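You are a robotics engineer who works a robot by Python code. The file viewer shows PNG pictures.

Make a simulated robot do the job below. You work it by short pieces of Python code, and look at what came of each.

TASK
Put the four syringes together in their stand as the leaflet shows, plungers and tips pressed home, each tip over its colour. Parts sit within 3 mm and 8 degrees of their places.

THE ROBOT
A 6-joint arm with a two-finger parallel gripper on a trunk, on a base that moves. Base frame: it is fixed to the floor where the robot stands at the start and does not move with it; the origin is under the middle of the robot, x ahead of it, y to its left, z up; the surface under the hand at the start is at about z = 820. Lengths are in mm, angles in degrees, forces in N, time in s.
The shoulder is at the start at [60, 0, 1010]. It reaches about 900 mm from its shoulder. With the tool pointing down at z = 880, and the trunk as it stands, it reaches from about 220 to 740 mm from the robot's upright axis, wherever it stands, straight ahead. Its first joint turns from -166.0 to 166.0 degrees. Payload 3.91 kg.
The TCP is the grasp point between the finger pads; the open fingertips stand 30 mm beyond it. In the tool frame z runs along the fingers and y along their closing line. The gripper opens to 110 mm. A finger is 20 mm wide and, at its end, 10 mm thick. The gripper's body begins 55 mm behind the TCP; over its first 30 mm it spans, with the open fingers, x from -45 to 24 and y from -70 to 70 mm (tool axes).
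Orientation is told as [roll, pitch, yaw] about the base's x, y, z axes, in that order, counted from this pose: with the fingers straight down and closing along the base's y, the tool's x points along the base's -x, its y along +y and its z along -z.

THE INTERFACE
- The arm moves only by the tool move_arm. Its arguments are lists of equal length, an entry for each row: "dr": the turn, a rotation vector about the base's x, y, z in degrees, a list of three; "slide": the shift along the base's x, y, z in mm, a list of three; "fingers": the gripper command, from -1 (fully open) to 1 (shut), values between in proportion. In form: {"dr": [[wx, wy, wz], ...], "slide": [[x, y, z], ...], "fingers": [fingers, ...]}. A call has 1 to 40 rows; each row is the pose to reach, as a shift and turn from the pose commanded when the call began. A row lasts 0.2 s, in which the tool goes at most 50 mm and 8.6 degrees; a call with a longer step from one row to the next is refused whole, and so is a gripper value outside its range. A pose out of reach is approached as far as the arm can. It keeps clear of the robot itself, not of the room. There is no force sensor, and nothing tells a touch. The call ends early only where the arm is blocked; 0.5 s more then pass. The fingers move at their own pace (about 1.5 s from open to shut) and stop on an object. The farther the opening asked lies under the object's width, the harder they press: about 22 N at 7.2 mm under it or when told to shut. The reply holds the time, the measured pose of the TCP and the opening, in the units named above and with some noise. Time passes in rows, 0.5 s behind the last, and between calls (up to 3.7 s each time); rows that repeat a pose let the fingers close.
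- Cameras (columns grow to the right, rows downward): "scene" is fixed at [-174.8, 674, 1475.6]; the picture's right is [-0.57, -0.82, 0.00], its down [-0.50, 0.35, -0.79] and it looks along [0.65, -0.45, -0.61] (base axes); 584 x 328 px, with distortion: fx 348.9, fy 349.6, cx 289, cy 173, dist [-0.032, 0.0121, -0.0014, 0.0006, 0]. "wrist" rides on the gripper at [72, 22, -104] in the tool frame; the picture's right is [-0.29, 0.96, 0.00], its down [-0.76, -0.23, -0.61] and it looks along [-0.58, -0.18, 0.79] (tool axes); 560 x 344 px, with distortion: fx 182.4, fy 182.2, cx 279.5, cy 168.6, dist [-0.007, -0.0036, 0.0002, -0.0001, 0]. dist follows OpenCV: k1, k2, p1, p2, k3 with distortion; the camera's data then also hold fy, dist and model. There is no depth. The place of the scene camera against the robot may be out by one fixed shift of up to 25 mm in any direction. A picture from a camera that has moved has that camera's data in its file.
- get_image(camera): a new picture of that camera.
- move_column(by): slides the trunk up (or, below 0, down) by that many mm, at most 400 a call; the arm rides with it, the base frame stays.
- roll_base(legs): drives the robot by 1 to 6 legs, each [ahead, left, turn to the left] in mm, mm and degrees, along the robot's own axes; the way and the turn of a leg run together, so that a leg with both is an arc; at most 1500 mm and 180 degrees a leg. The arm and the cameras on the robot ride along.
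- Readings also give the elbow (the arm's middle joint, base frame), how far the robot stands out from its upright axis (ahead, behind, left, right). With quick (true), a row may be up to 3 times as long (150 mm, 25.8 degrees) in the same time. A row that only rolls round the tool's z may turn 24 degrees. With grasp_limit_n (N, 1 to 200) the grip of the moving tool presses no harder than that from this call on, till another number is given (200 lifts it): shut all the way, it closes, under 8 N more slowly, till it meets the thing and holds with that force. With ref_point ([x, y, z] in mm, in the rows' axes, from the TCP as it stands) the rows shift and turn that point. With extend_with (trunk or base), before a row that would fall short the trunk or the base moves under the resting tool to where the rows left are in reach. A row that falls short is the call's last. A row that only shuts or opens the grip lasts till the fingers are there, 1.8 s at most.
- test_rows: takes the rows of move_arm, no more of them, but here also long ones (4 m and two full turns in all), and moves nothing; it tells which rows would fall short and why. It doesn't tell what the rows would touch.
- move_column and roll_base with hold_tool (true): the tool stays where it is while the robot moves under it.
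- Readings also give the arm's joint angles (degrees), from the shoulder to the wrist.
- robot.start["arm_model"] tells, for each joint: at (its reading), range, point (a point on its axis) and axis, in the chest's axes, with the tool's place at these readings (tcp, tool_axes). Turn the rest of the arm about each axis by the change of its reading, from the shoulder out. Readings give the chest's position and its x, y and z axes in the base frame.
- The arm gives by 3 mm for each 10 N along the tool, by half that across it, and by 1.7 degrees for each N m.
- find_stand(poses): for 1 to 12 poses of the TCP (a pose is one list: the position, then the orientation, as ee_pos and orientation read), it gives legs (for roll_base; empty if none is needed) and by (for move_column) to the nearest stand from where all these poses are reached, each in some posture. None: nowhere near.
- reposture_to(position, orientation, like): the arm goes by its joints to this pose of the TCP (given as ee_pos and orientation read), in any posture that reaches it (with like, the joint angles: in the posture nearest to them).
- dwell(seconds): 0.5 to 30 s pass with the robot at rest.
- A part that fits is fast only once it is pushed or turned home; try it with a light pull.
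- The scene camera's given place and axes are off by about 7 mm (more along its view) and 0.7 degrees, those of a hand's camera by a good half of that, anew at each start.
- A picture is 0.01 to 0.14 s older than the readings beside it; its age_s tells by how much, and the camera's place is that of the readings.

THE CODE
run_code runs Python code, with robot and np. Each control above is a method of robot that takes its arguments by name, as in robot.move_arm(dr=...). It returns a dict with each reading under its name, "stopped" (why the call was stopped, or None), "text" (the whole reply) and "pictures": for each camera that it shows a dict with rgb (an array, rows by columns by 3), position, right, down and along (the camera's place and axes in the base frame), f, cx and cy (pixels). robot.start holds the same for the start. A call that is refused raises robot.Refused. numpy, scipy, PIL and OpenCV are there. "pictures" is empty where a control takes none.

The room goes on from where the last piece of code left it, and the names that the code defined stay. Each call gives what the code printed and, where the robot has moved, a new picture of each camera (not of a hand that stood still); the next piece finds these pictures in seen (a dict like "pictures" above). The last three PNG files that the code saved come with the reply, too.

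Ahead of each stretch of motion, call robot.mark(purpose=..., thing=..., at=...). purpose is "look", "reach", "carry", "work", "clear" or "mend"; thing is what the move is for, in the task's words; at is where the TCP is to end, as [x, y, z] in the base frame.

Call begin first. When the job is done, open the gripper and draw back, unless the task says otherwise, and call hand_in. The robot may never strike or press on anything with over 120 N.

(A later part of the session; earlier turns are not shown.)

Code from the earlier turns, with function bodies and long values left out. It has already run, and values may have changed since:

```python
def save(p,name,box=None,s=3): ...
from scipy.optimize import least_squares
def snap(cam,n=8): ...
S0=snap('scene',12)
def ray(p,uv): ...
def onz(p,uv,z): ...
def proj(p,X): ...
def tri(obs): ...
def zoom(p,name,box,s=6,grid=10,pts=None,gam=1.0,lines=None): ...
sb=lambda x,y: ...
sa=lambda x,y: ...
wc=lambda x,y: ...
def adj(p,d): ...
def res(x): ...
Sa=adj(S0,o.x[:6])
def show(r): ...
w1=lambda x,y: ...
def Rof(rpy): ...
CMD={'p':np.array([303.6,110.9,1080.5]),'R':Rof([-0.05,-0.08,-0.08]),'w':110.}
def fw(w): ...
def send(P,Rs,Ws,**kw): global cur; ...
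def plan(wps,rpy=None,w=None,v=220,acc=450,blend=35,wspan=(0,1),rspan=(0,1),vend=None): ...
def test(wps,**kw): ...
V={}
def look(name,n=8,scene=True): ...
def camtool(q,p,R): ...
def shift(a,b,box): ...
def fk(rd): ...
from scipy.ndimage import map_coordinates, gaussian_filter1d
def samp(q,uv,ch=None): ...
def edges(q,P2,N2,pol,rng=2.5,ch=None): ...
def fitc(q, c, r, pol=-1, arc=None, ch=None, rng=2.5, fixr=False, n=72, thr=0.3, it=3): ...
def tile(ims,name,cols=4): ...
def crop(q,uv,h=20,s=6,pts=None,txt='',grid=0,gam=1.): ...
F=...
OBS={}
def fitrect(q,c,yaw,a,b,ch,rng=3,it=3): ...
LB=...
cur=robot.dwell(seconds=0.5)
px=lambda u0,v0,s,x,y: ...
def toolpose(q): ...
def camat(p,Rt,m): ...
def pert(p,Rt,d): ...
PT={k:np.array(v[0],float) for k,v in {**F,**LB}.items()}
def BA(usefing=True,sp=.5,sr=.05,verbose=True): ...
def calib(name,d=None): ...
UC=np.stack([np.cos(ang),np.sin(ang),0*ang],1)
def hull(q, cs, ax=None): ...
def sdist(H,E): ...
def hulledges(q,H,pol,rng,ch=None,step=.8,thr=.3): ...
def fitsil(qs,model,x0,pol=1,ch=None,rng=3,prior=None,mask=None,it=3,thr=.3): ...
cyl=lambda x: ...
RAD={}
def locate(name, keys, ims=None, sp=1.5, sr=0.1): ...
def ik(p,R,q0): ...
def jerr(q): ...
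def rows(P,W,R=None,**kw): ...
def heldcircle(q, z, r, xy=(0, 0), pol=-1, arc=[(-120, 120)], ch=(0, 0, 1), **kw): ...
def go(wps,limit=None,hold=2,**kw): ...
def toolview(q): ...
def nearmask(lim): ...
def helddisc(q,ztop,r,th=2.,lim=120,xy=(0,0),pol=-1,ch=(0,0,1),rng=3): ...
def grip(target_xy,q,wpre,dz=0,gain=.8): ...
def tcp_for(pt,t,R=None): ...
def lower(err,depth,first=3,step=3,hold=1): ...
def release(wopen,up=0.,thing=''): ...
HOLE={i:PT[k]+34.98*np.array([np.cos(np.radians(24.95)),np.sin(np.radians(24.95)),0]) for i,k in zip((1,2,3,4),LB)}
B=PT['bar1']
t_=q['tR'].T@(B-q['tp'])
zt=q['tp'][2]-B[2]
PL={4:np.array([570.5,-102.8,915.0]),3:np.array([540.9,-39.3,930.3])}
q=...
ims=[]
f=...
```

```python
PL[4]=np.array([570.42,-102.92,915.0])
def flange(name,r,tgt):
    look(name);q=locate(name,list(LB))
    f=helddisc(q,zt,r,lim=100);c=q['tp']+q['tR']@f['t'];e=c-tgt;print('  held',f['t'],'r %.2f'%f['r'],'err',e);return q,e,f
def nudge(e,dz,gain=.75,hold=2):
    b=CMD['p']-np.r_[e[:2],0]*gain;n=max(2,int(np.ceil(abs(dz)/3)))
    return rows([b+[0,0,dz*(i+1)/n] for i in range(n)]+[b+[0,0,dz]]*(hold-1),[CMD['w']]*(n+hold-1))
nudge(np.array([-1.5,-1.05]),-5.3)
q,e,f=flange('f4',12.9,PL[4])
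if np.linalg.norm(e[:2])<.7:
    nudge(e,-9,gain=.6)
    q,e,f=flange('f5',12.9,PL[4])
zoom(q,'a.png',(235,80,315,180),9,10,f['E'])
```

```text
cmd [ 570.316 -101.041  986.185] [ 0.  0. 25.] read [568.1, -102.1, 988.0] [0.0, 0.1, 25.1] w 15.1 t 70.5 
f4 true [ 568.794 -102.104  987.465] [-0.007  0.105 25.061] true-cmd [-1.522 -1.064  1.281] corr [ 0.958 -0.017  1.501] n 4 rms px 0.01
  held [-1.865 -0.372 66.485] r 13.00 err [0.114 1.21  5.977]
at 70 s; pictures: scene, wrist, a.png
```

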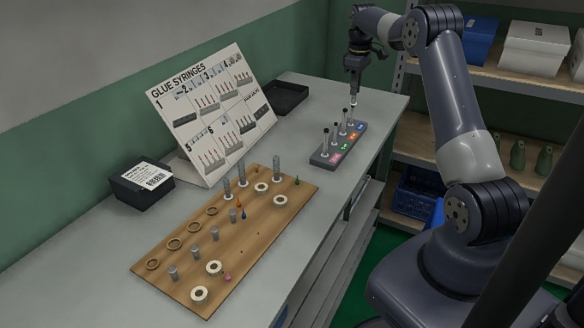

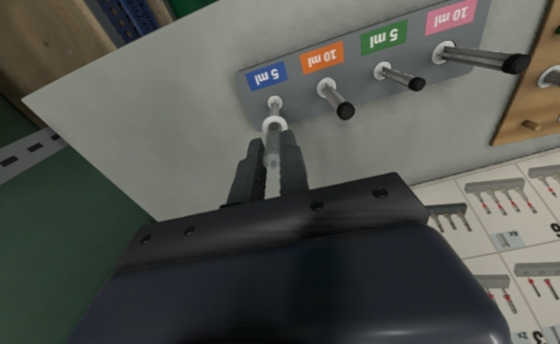

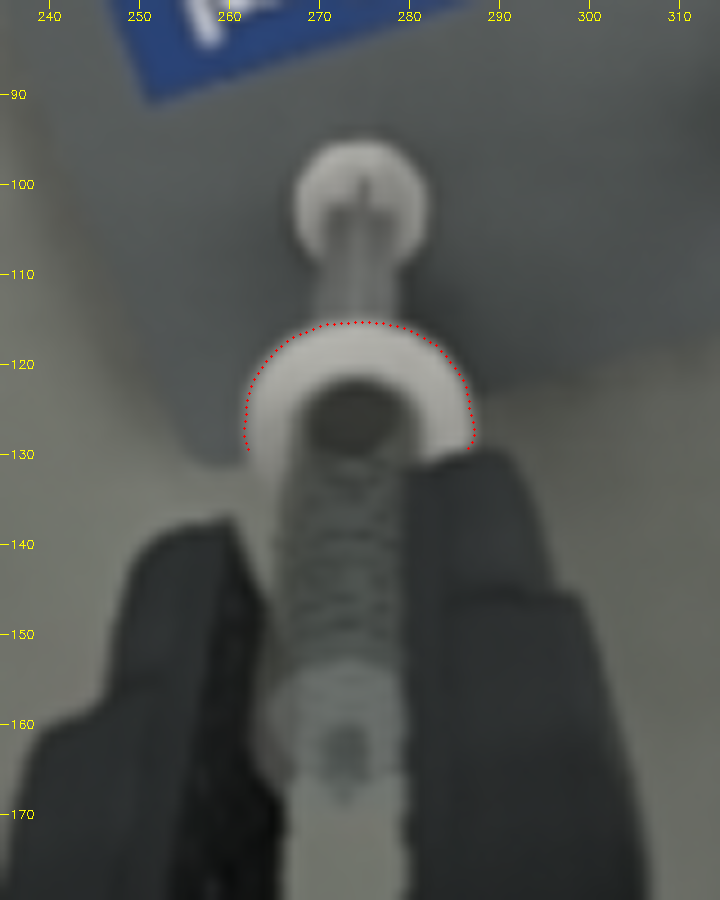

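```python
lower([0.0,1.1],9.5,first=2,step=2.5)
q,e,f=flange('f5',12.9,PL[4])
zoom(q,'a.png',(235,80,315,180),9,10,f['E'])
```

```text
cmd [ 570.316 -102.141  976.685] [ 0.  0. 25.] read [568.9, -104.8, 976.9] [0.1, 0.1, 25.1] w 15.1 t 71.9 
f5 true [ 569.519 -103.711  977.851] [ 0.034  0.123 25.057] true-cmd [-0.796 -1.57   1.166] corr [ 0.061 -0.378  1.526] n 4 rms px 0.05
  held [-1.83  -0.336 66.485] r 13.01 err [ 0.753 -0.345 -3.638]
at 72 s; pictures: scene, wrist, a.png
```

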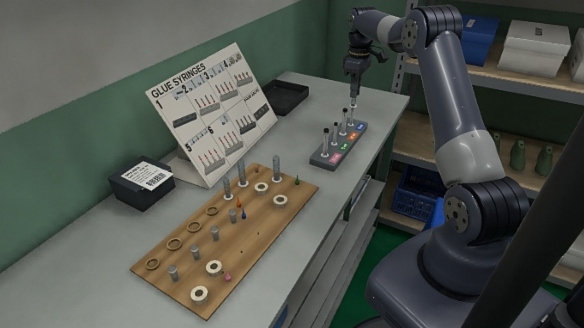

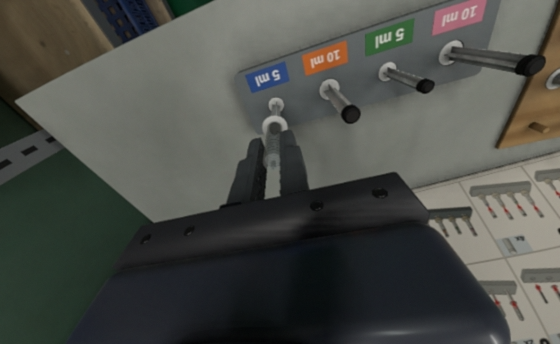

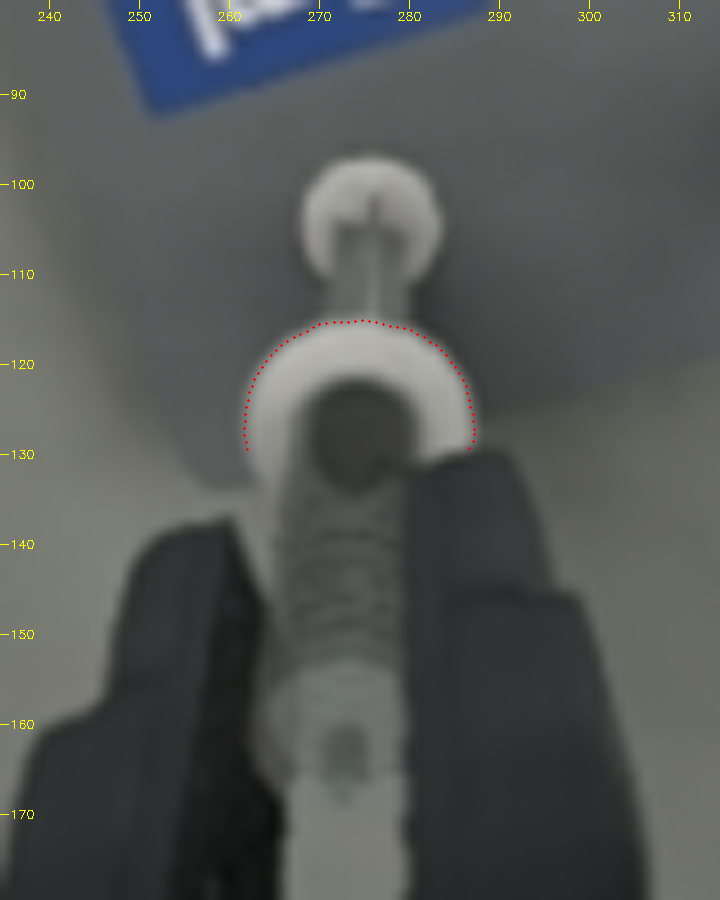

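```python
robot.mark(purpose='work',thing='5 ml barrel',at=[570,-103,920])
def slide(e,ds):
    b=CMD['p']-np.r_[e[:2],0];return rows([b-[0,0,d] for d in ds],[CMD['w']]*len(ds))
slide([.5,-.3],[3,9,17,25,33,41,47,51,54,56,58,60,60])
q,e,f=flange('f6',12.9,PL[4])
zoom(q,'a.png',(235,80,315,180),9,10,f['E']);zoom(q['S'],'b.png',(305,70,385,170),8)
```

```text
cmd [ 569.816 -101.841  916.685] [ 0.  0. 25.] read [568.8, -105.1, 923.6] [-0.5, -0.2, 25.2] w 15.1 t 74.6 
f6 true [ 569.22  -103.015  923.777] [-0.355 -0.288 25.041] true-cmd [-0.596 -1.175  7.092] corr [-0.418  0.378 -1.111] n 3 rms px 0.03
  held [ 2.589  1.144 66.485] r 11.84 err [ -3.552  -0.387 -57.726]
at 75 s; pictures: scene, wrist, a.png, b.png
```

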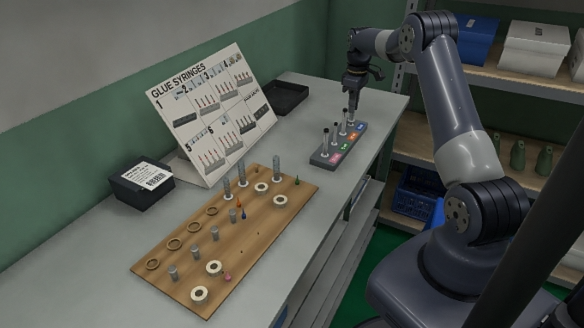

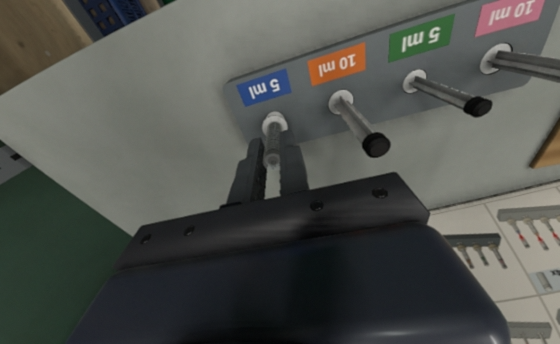

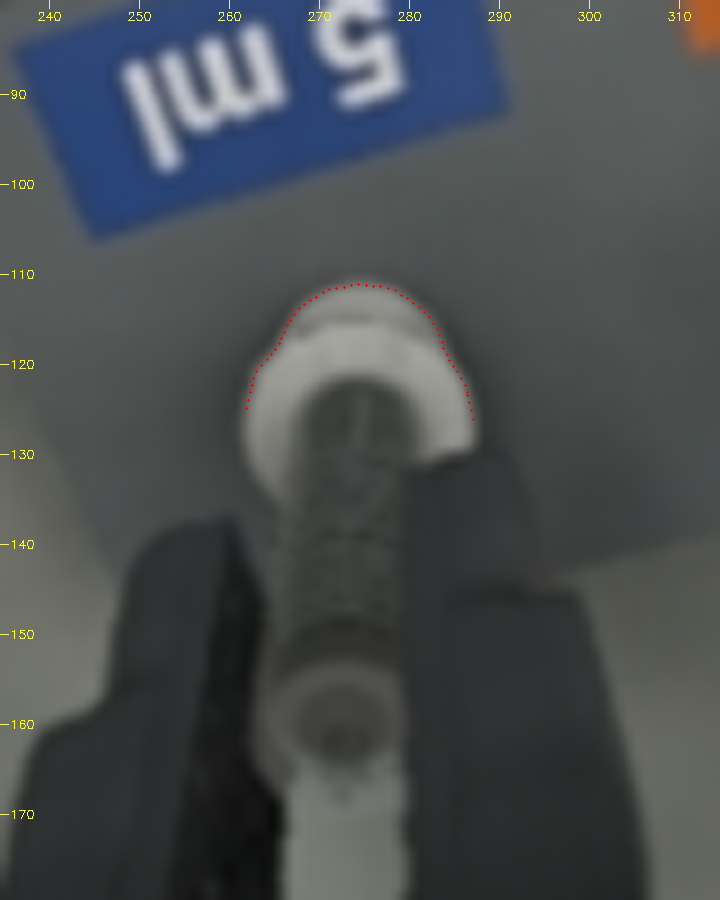

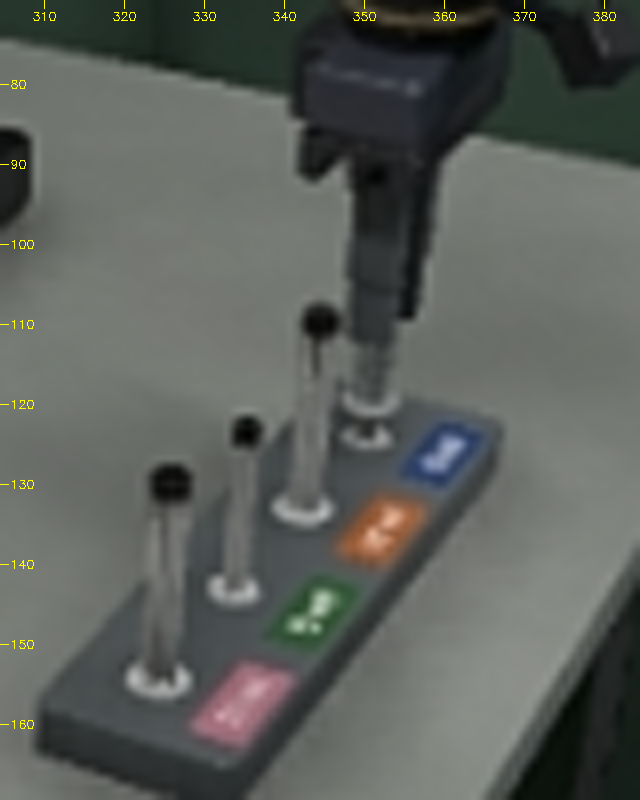

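```python
slide([0,0],[-3,-6,-8.3,-8.3])
look('f7');q=locate('f7',list(LB))
def discfront(q,i,r):
    # near arc of the thumb disc, as a place in the tool frame and in the stand, if it were still seated
    f=fitc(q,np.r_[PL[i][:2],840.4],r,-1,arc=[(-48,48)],ch=(0,0,1),fixr=True,rng=2)
    d=q['position']-f['c'];h=np.linalg.norm(d[:2]);off=(f['c'][:2]-PL[i][:2])@d[:2]/h
    return f,off,-off*d[2]/h
for v in('f6','f7'):
    f,off,lift=discfront(V[v],4,10.3);print(v,'tcp z',V[v]['tp'][2],'disc px',f['uv'],'apparent shift',off,'lift',lift)
print(shift(V['f6'],V['f7'],(264,108,286,120)),shift(V['f6'],V['f7'],(235,70,295,108)))
tile([zoom(V[v],None,(245,95,305,175),10,10) for v in('f6','f7')],'a.png')
tile([zoom(V[v]['S'],None,(335,100,370,135),16,10) for v in('f6','f7')],'b.png')
```

```text
cmd [ 569.816 -101.841  924.985] [ 0.  0. 25.] read [568.4, -103.4, 925.0] [0.0, 0.1, 25.1] w 15.1 t 75.6 
f7 true [ 569.486 -102.978  923.738] [ 0.025  0.111 25.081] true-cmd [-0.33  -1.137 -1.247] corr [ 1.726  1.233 -0.49 ] n 3 rms px 0.03
f6 tcp z 923.7766434211478 disc px [274.664 120.447] apparent shift 0.0018408737515609463 lift -0.004357470295670222
f7 tcp z 923.7379491688531 disc px [274.288 120.843] apparent shift 0.012886753692958644 lift -0.031081818289021897
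[-0.297  0.226] [-0.28  0.47]
at 76 s; pictures: scene, wrist, a.png, b.png
```

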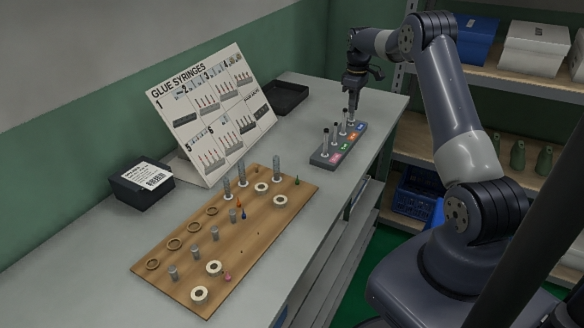

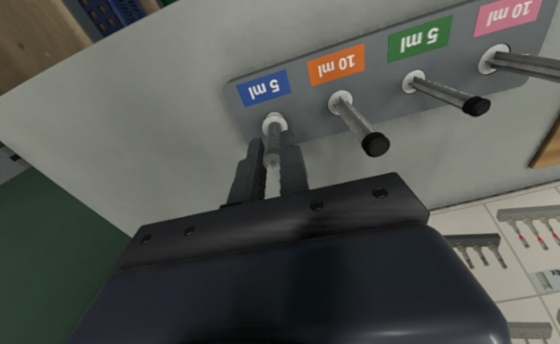

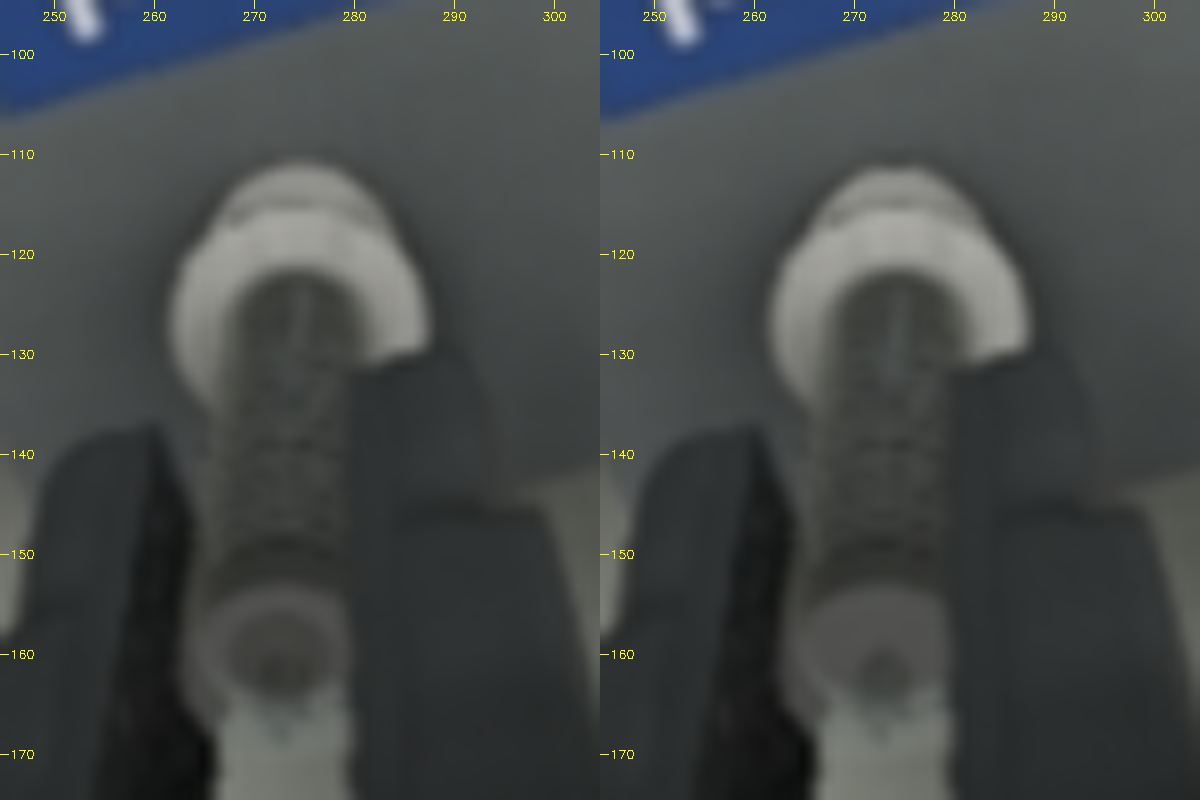

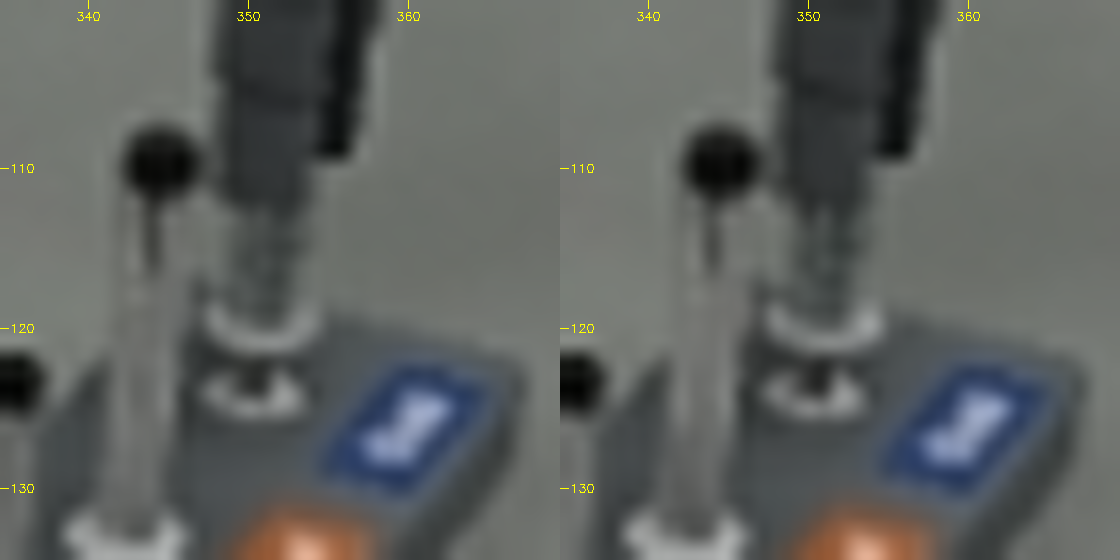

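```python
slide([0,0],[-1.5,-2.7,-2.7])
look('f8');q=locate('f8',list(LB))
for v in('f7','f8'):
    f,off,lift=discfront(V[v],4,10.3);print(v,'tcp z',V[v]['tp'][2],'disc px',f['uv'],'apparent shift',off,'lift',lift)
print(shift(V['f7'],V['f8'],(264,108,286,120)),shift(V['f7'],V['f8'],(235,70,295,108)))
tile([zoom(V[v],None,(245,95,305,175),10,10) for v in('f7','f8')],'a.png')
tile([zoom(V[v]['S'],None,(335,100,370,135),16,10) for v in('f7','f8')],'b.png')
```

```text
cmd [ 569.816 -101.841  927.685] [ 0.  0. 25.] read [568.2, -104.1, 927.6] [-0.2, 0.0, 24.9] w 15.1 t 76.4 
f8 true [ 569.04  -102.721  926.434] [-0.232 -0.024 25.034] true-cmd [-0.776 -0.88  -1.251] corr [ 1.319 -0.067  0.118] n 3 rms px 0.01
f7 tcp z 923.7379491688531 disc px [274.288 120.843] apparent shift 0.012886753692958644 lift -0.031081818289021897
f8 tcp z 926.4335507420424 disc px [274.321 119.984] apparent shift -0.015155032023490745 lift 0.0366184466513063
[ 0.045 -0.673] [ 0.162 -0.507]
at 76 s; pictures: scene, wrist, a.png, b.png
```

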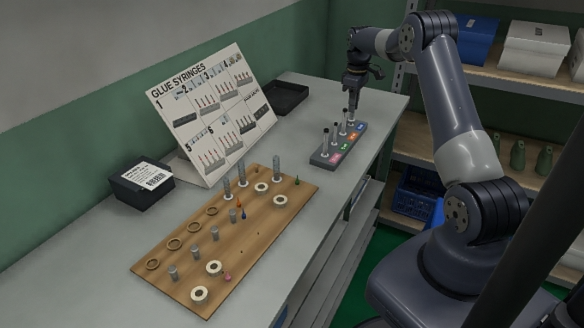

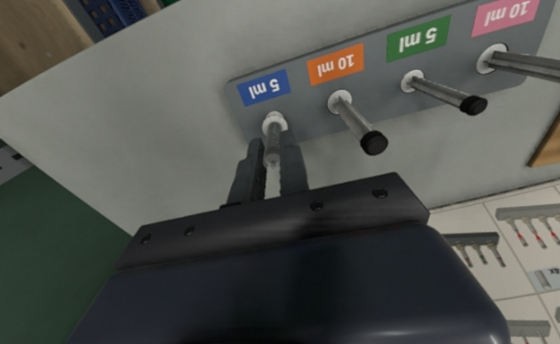

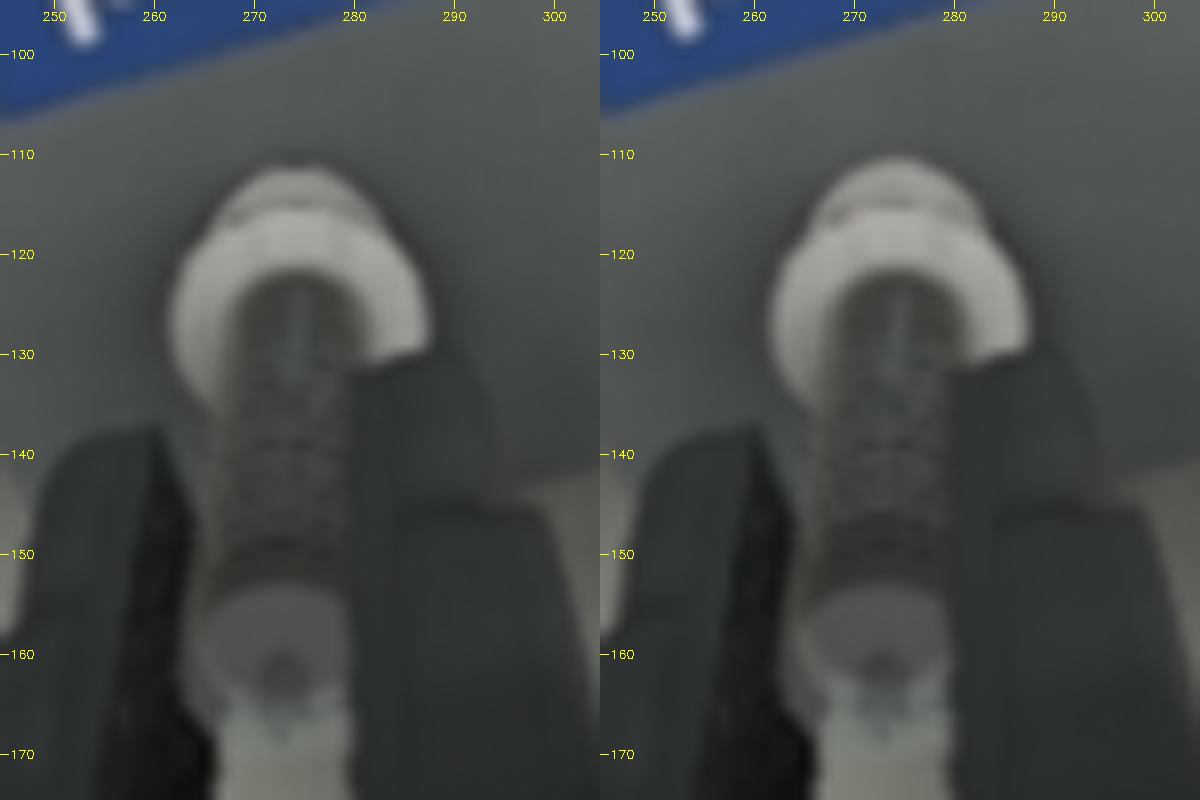

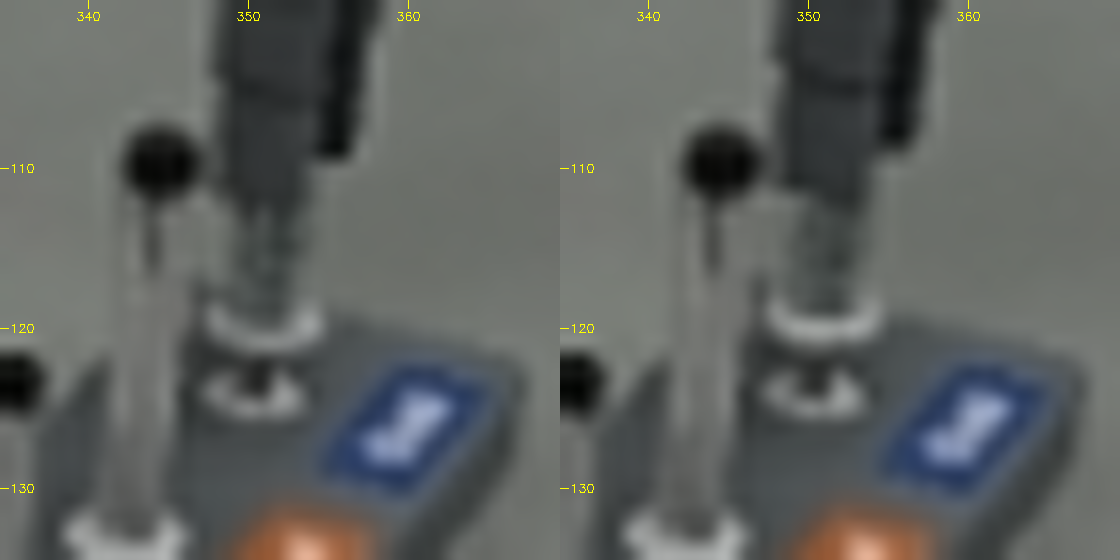

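```python
held=np.array([-1.83,-.34,66.485])
for v in('f3','f4','f5','f6','f7','f8'):
    q=V[v];f=fitc(q,np.r_[PL[4][:2],840.4],10.3,-1,arc=[(-100,100)] if v<'f6' else [(-50,50)],ch=(0,0,1),fixr=True,rng=2)
    fl=q['tp']+q['tR']@held;sh=q['tp']+q['tR']@np.array([-1.8,0,5.3])
    print(v,'disc',f['c'][:2]-PL[4][:2],'flange',fl-PL[4],'shoulder',sh-PL[4])
for v in('f5','f6','f7','f8'):
    T=toolview(V[v]);vs=np.arange(140,170,.25);g=samp(V[v],np.stack([np.full_like(vs,273.),vs],1));d=gaussian_filter1d(g,2,order=1)
    a=vs[(vs>143)&(vs<152)][d[(vs>143)&(vs<152)].argmin()];b=vs[(vs>151)&(vs<156)][d[(vs>151)&(vs<156)].argmax()]
    def zat(vv,x):
        r_=ray(T,[273.,vv])[0];s=(-x-T['position'][0])/r_[0];return -(T['position'][2]+s*r_[2])
    print(v,a,b,'stopper bottom tool z',zat(a,-1.8+5.3),'shoulder tool z',zat(b,-1.8+7.6))
# the leaflet, rectified from the scene picture
C=[tri([(Sa,a),(V[v],b)])[0] for v,a,b in []]
tile([zoom(S0,None,(180,60,225,115),14,0),zoom(S0,None,(205,50,260,105),14,0)],'a.png')
zoom(V['d1'],'b.png',(0,195,150,344),7,0)
zoom(V['e1'],'c.png',(0,195,150,344),7,0)
```

```text
f3 disc [ 0.042 -0.114] flange [-1.427 -0.998 10.265] shoulder [-1.576 -0.718 71.45 ]
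f4 disc [ 0.196 -0.161] flange [0.069 1.224 5.977] shoulder [-0.004  1.573 67.162]
f5 disc [ 0.236 -0.006] flange [ 0.755 -0.348 -3.638] shoulder [ 0.718 -0.03  57.547]
f6 disc [ 0.006 -0.151] flange [  1.079   0.139 -57.695] shoulder [0.469 0.648 3.486]
f7 disc [-0.012 -0.204] flange [  0.739   0.382 -57.751] shoulder [0.686 0.703 3.434]
f8 disc [ 0.034 -0.23 ] flange [  0.561   0.433 -55.049] shoulder [0.262 0.942 6.134]
f5 145.25 152.75 stopper bottom tool z 22.2754292169747 shoulder tool z 6.96938062388152
f6 148.0 153.0 stopper bottom tool z 17.909368848239282 shoulder tool z 6.624395191291171
f7 148.0 153.0 stopper bottom tool z 17.909368848239282 shoulder tool z 6.624395191291171
f8 145.5 153.0 stopper bottom tool z 21.86974331398598 shoulder tool z 6.624395191291171
at 76 s; pictures: a.png, b.png, c.png
```

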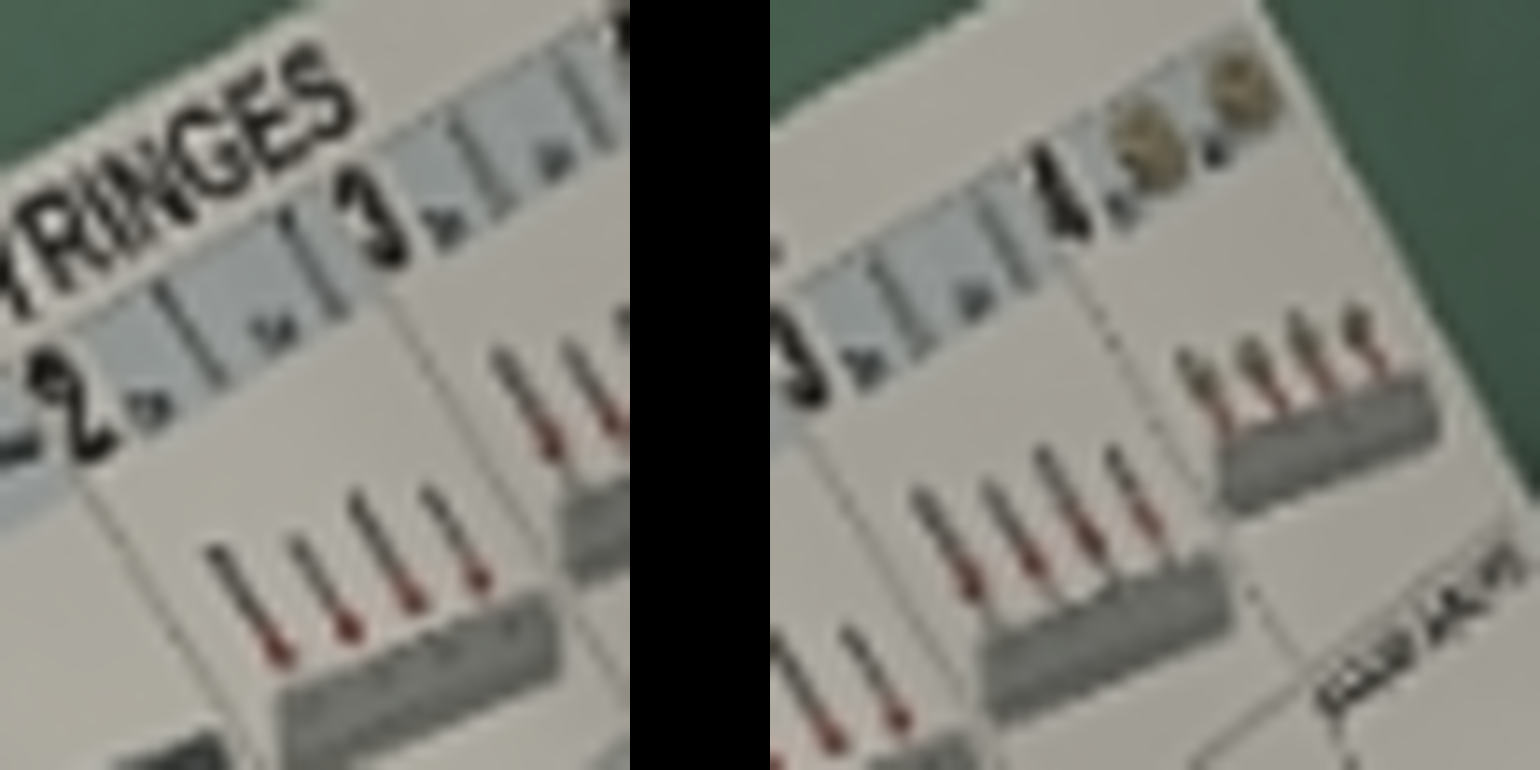

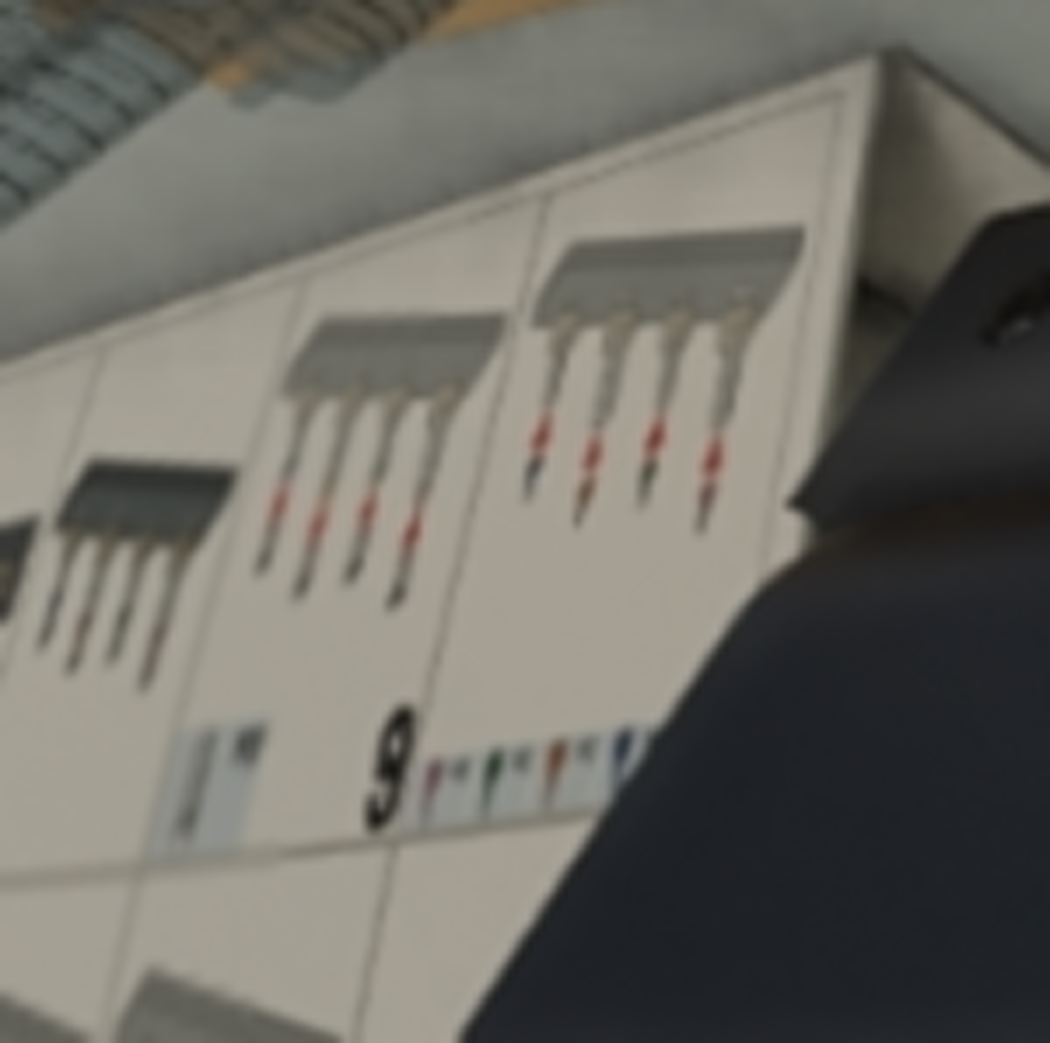

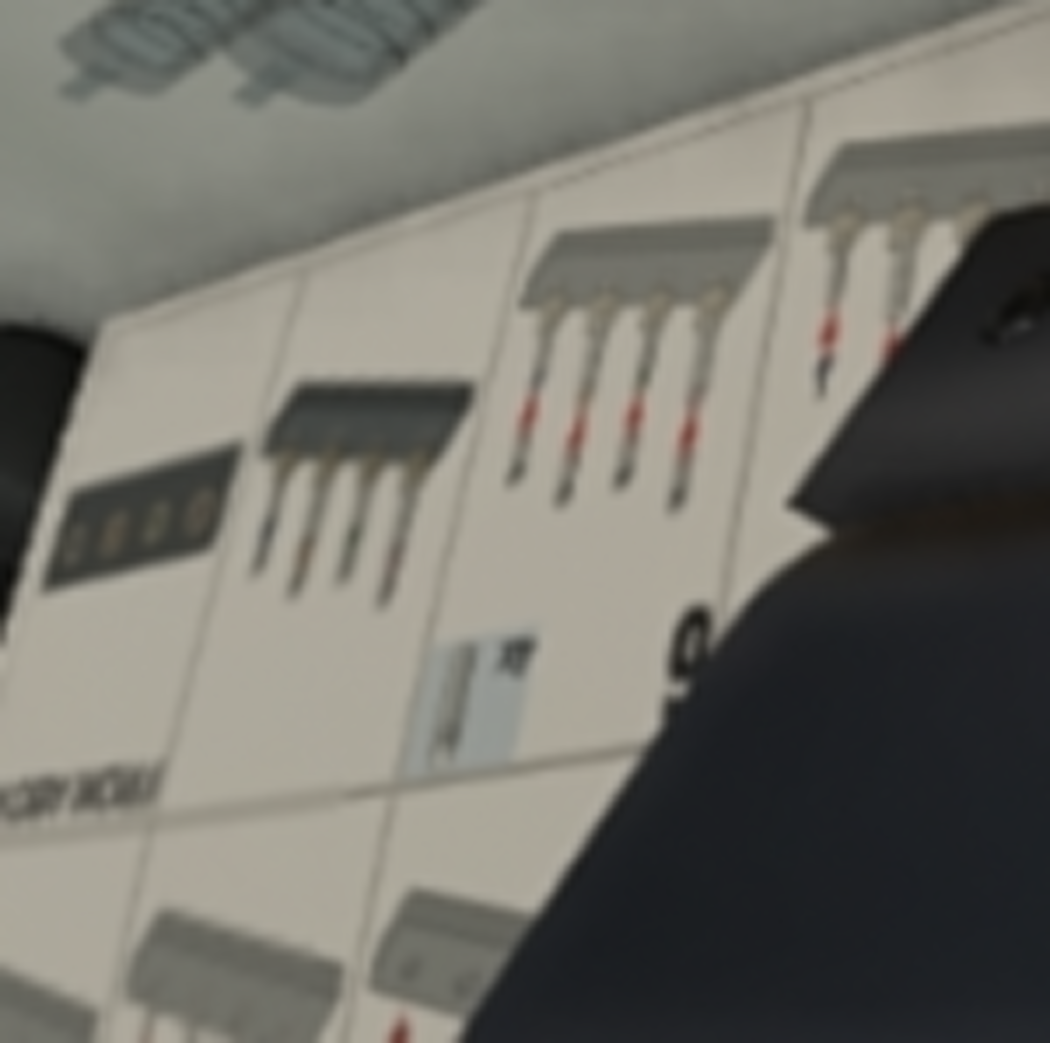

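```python
robot.mark(purpose='work',thing='5 ml plunger',at=[570,-106,926])
b=CMD['p'].copy();rows([b+[0,-1.5,0],b+[0,-2.8,0],b+[0,-2.8,0]],[0]*3)
look('f9');q=locate('f9',list(LB))
for v in('f8','f9'):
    q=V[v];f=fitc(q,np.r_[PL[4][:2],840.4],10.3,-1,arc=[(-50,50)],ch=(0,0,1),fixr=True,rng=2)
    fl=q['tp']+q['tR']@held;sh=q['tp']+q['tR']@np.array([-1.8,0,5.3])
    print(v,'disc',f['c'][:2]-PL[4][:2],'flange',fl-PL[4],'shoulder',sh-PL[4])
tile([zoom(V[v],None,(245,95,305,175),10,10,proj(V[v],HOLE[4]+11.1*UC[::3])) for v in('f8','f9')],'a.png')
```

```text
cmd [ 569.816 -104.641  927.685] [ 0.  0. 25.] read [568.9, -104.3, 928.8] [0.2, 0.0, 25.2] w 15.1 t 77.0 
f9 true [ 569.517 -103.997  927.487] [ 0.233  0.057 25.105] true-cmd [-0.299  0.644 -0.198] corr [-0.008 -0.542  0.946] n 3 rms px 0.02
f8 disc [ 0.034 -0.23 ] flange [  0.561   0.433 -55.049] shoulder [0.262 0.942 6.134]
f9 disc [ 0.024 -0.212] flange [  0.724  -0.392 -54.001] shoulder [ 0.713 -0.296  7.185]
at 77 s; pictures: scene, wrist, a.png
```

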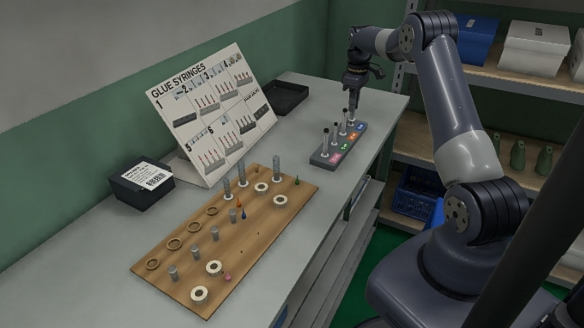

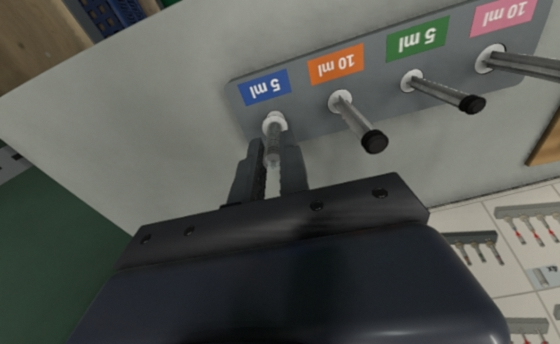

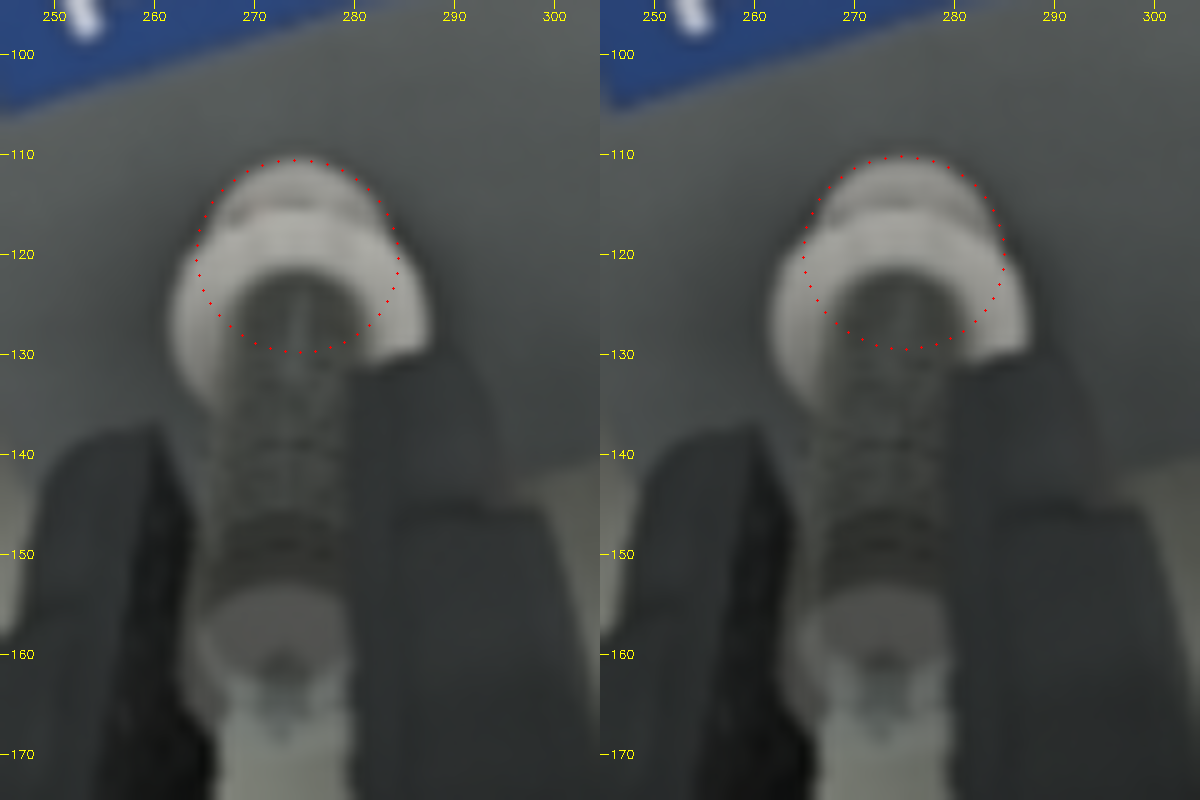

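```python
robot.mark(purpose='work',thing='5 ml barrel',at=[569,-103,924])
b=np.array([569.5,-102.3,0])
rows([b+[0,0,z] for z in(926,922,918,915,912.5,912.5)],[0]*6)
look('f10');q=locate('f10',list(LB))
rows([b+[0,0,z] for z in(918,923,926,927.7,927.7)],[0]*5)
look('f11');q=locate('f11',list(LB))
for v in('f10','f11'):
    q=V[v];f=fitc(q,np.r_[PL[4][:2],840.4],10.3,-1,arc=[(-50,50)],ch=(0,0,1),fixr=True,rng=2)
    fl=q['tp']+q['tR']@held;sh=q['tp']+q['tR']@np.array([-1.8,0,5.3])
    print(v,'disc',f['c'][:2]-PL[4][:2],'flange',fl-PL[4],'shoulder',sh-PL[4])
tile([zoom(V[v],None,(245,95,305,175),8,10) for v in('f7','f10','f11')],'a.png')
```

```text
cmd [ 569.5 -102.3  912.5] [ 0.  0. 25.] read [568.4, -103.4, 923.8] [-0.5, -0.3, 25.2] w 15.0 t 78.4 
f10 true [ 569.393 -103.025  923.675] [-0.507 -0.285 25.038] true-cmd [-0.107 -0.725 11.175] corr [0.118 1.008 0.12 ] n 3 rms px 0.02
cmd [ 569.5 -102.3  927.7] [ 0.  0. 25.] read [568.5, -103.9, 928.3] [0.0, 0.1, 25.1] w 15.0 t 79.6 
f11 true [ 569.503 -103.156  927.417] [-0.025  0.099 25.05 ] true-cmd [ 0.003 -0.856 -0.283] corr [-0.065  0.601 -0.463] n 3 rms px 0.01
f10 disc [ 0.046 -0.221] flange [  1.323  -0.032 -57.795] shoulder [0.648 0.625 3.384]
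f11 disc [ 0.032 -0.113] flange [  0.793   0.156 -54.071] shoulder [0.706 0.52  7.114]
at 80 s; pictures: scene, wrist, a.png
```

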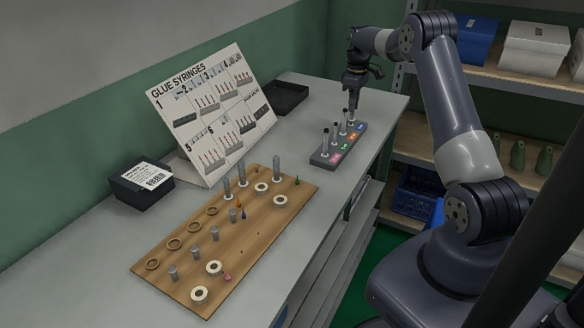

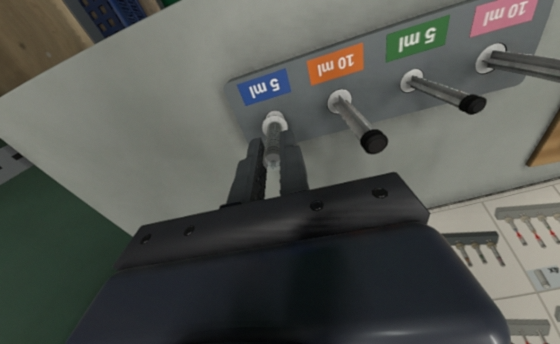

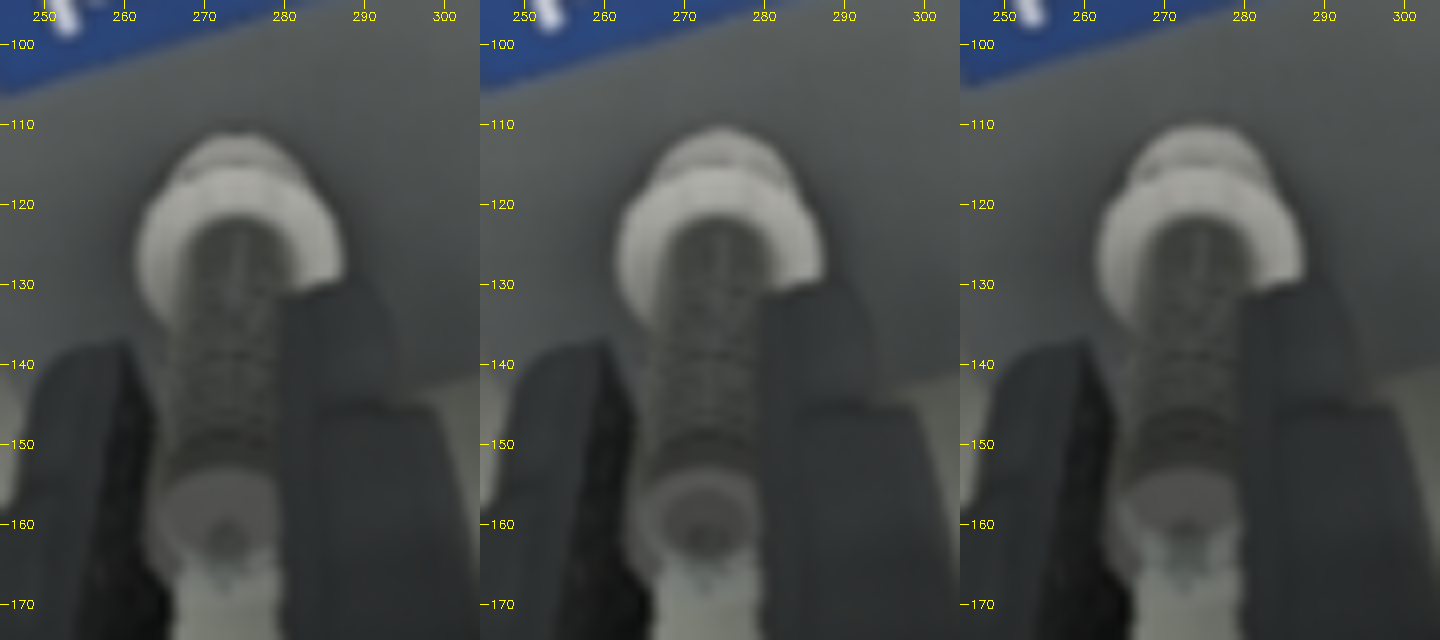

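```python
robot.mark(purpose='carry',thing='5 ml barrel',at=[569,-103,924])
b=np.array([569.4,-102.3,0])
rows([b+[0,0,z] for z in(925,922.8,922.8,923.3,923.3,923.3)],[0,0,0,17,26,34])
robot.mark(purpose='reach',thing='10 ml plunger',at=[541,-39,938])
MU=np.array([-.9,-1.2,.6])
T=np.r_[PL[3][:2],938.5]-MU
go([[*CMD['p'][:2],975],[*T[:2],975],T],blend=22,v=150,acc=350)
look('g1');q=locate('g1',list(LB))
print('in tool',q['tR'].T@(PL[3]-q['tp']))
zoom(q,'a.png',(170,70,340,200),7,10)
```

```text
cmd [ 569.4 -102.3  923.3] [ 0.  0. 25.] read [567.5, -103.3, 923.7] [0.1, 0.3, 25.1] w 33.7 t 81.1 
cmd [541.793 -38.113 937.9  ] [ 0.  0. 25.] read [542.1, -39.4, 938.3] [0.0, 0.3, 25.1] w 33.7 t 83.0 
g1 true [543.087 -39.042 936.963] [ 0.063  0.326 25.04 ] true-cmd [ 1.294 -0.929 -0.937] corr [ 0.872 -0.173  0.708] n 4 rms px 0.01
in tool [2.067 0.676 6.335]
at 83 s; pictures: scene, wrist, a.png
```

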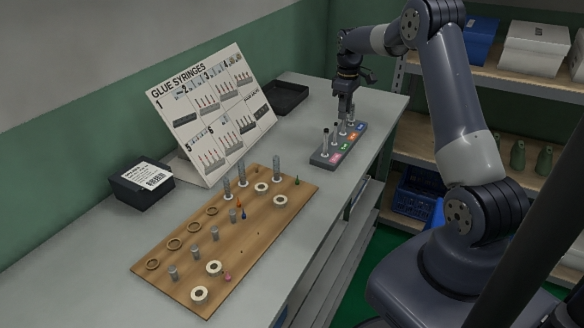

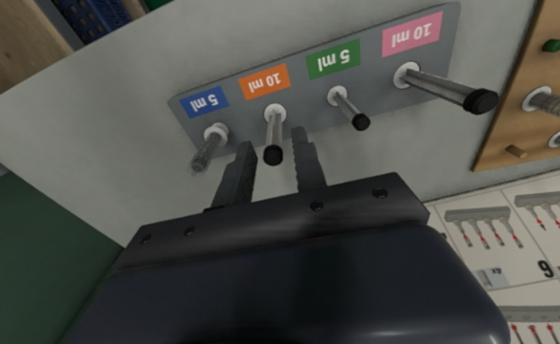

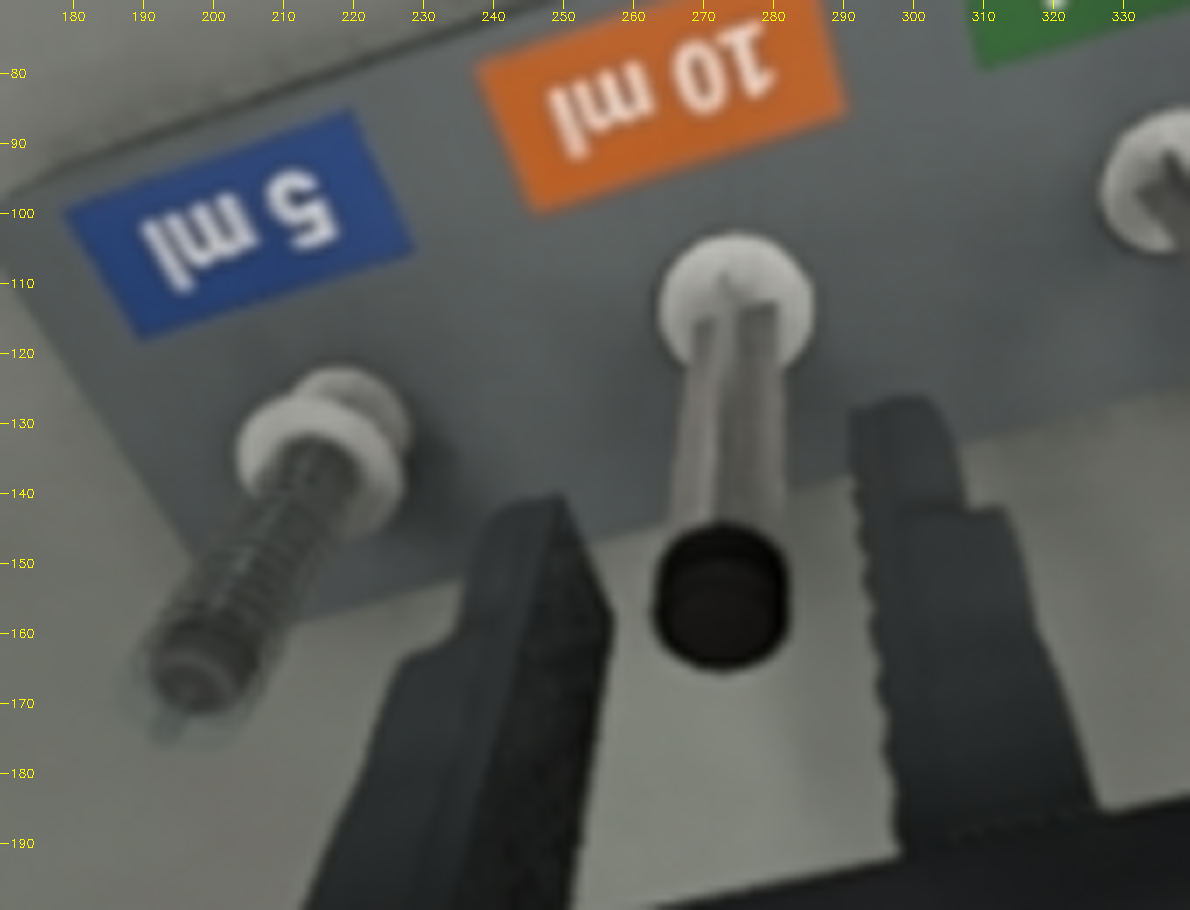

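```python
def gripat(pt,q,wpre,gain=.72,tx=0.,ty=-.35,limit=200):
    tgt=np.array(pt)-q['tR']@np.array([tx,ty,0]);e=np.r_[tgt[:2]-q['tp'][:2],0]*gain;t=CMD['p']+e
    return rows([t]*5,[(CMD['w']+wpre)/2,wpre,0,0,0],grasp_limit_n=limit)
def stopper_z(v,i):
    # height of the lower front edge of the black head, from the picture
    q=V[v];r_=[7.3,5.45][i%2==0];f=fitc(q,np.r_[PL[i][:2],PL[i][2]-7.3],r_,1,arc=[(-25,25)],fixr=True,rng=4,it=1,n=180)
    E=f['E'];g=lambda z:np.linalg.norm(onz(q,E,z[0])[:,:2]-PL[i][:2],axis=1)-r_
    return least_squares(g,[PL[i][2]-7.],loss='cauchy').x[0]
def press_plunger(i,q,name,wpre):
    robot.mark(purpose='work',thing=['10 ml plunger','5 ml plunger'][i%2==0],at=list(q['tp']))
    gripat(PL[i],q,wpre);z0=q['tp'][2];b=CMD['p'].copy();off=z0-b[2]
    rows([b+[0,0,d] for d in(-2.5,-5,-7.5+off,-7.5+off)],[0]*4)
    look(name+'p');locate(name+'p',list(LB))
    rows([b+[0,0,d+off] for d in(-3.5,0)],[0]*2)
    rows([b+[0,0,d+off] for d in(0,1.7,3.5,3.5)],[0]*4,grasp_limit_n=2.5)
    look(name+'l');locate(name+'l',list(LB))
    for v in(name,name+'p',name+'l'):
        f,off_,lift=discfront(V[v],i,[12.3,10.3][i%2==0]);print(v,'tcp z %.2f'%V[v]['tp'][2],'disc lift %.2f'%lift,'head z %.2f'%stopper_z(v,i))
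    tile([zoom(V[v],None,(245,95,305,175),8,10) for v in(name,name+'p',name+'l')],'a.png')
press_plunger(3,q,'g1',22)
```

```text
cmd [540.107 -38.08  937.9  ] [ 0.  0. 25.] read [540.3, -39.5, 937.5] [0.1, 0.4, 25.0] w 14.0 t 84.5 
cmd [540.107 -38.08  929.463] [ 0.  0. 25.] read [537.8, -39.3, 936.5] [-0.3, 0.1, 25.0] w 14.0 t 85.4 
g1p true [540.211 -39.399 936.095] [-0.137  0.13  25.033] true-cmd [ 0.104 -1.319  6.631] corr [-0.174 -0.481 -1.791] n 4 rms px 0.02
cmd [540.107 -38.08  936.963] [ 0.  0. 25.] read [538.0, -39.4, 936.5] [-0.2, 0.1, 25.0] w 14.0 t 86.0 
cmd [540.107 -38.08  940.463] [ 0.  0. 25.] read [538.8, -39.0, 939.5] [-0.2, 0.2, 25.0] w 15.4 t 87.4 
g1l true [539.552 -40.012 939.597] [-0.101  0.216 25.048] true-cmd [-0.555 -1.932 -0.866] corr [ 0.015 -0.084 -0.772] n 4 rms px 0.01
g1 tcp z 936.96 disc lift 0.38 head z 923.26
g1p tcp z 936.09 disc lift -0.72 head z 921.13
g1l tcp z 939.60 disc lift -0.14 head z 921.81
at 87 s; pictures: scene, wrist, a.png
```

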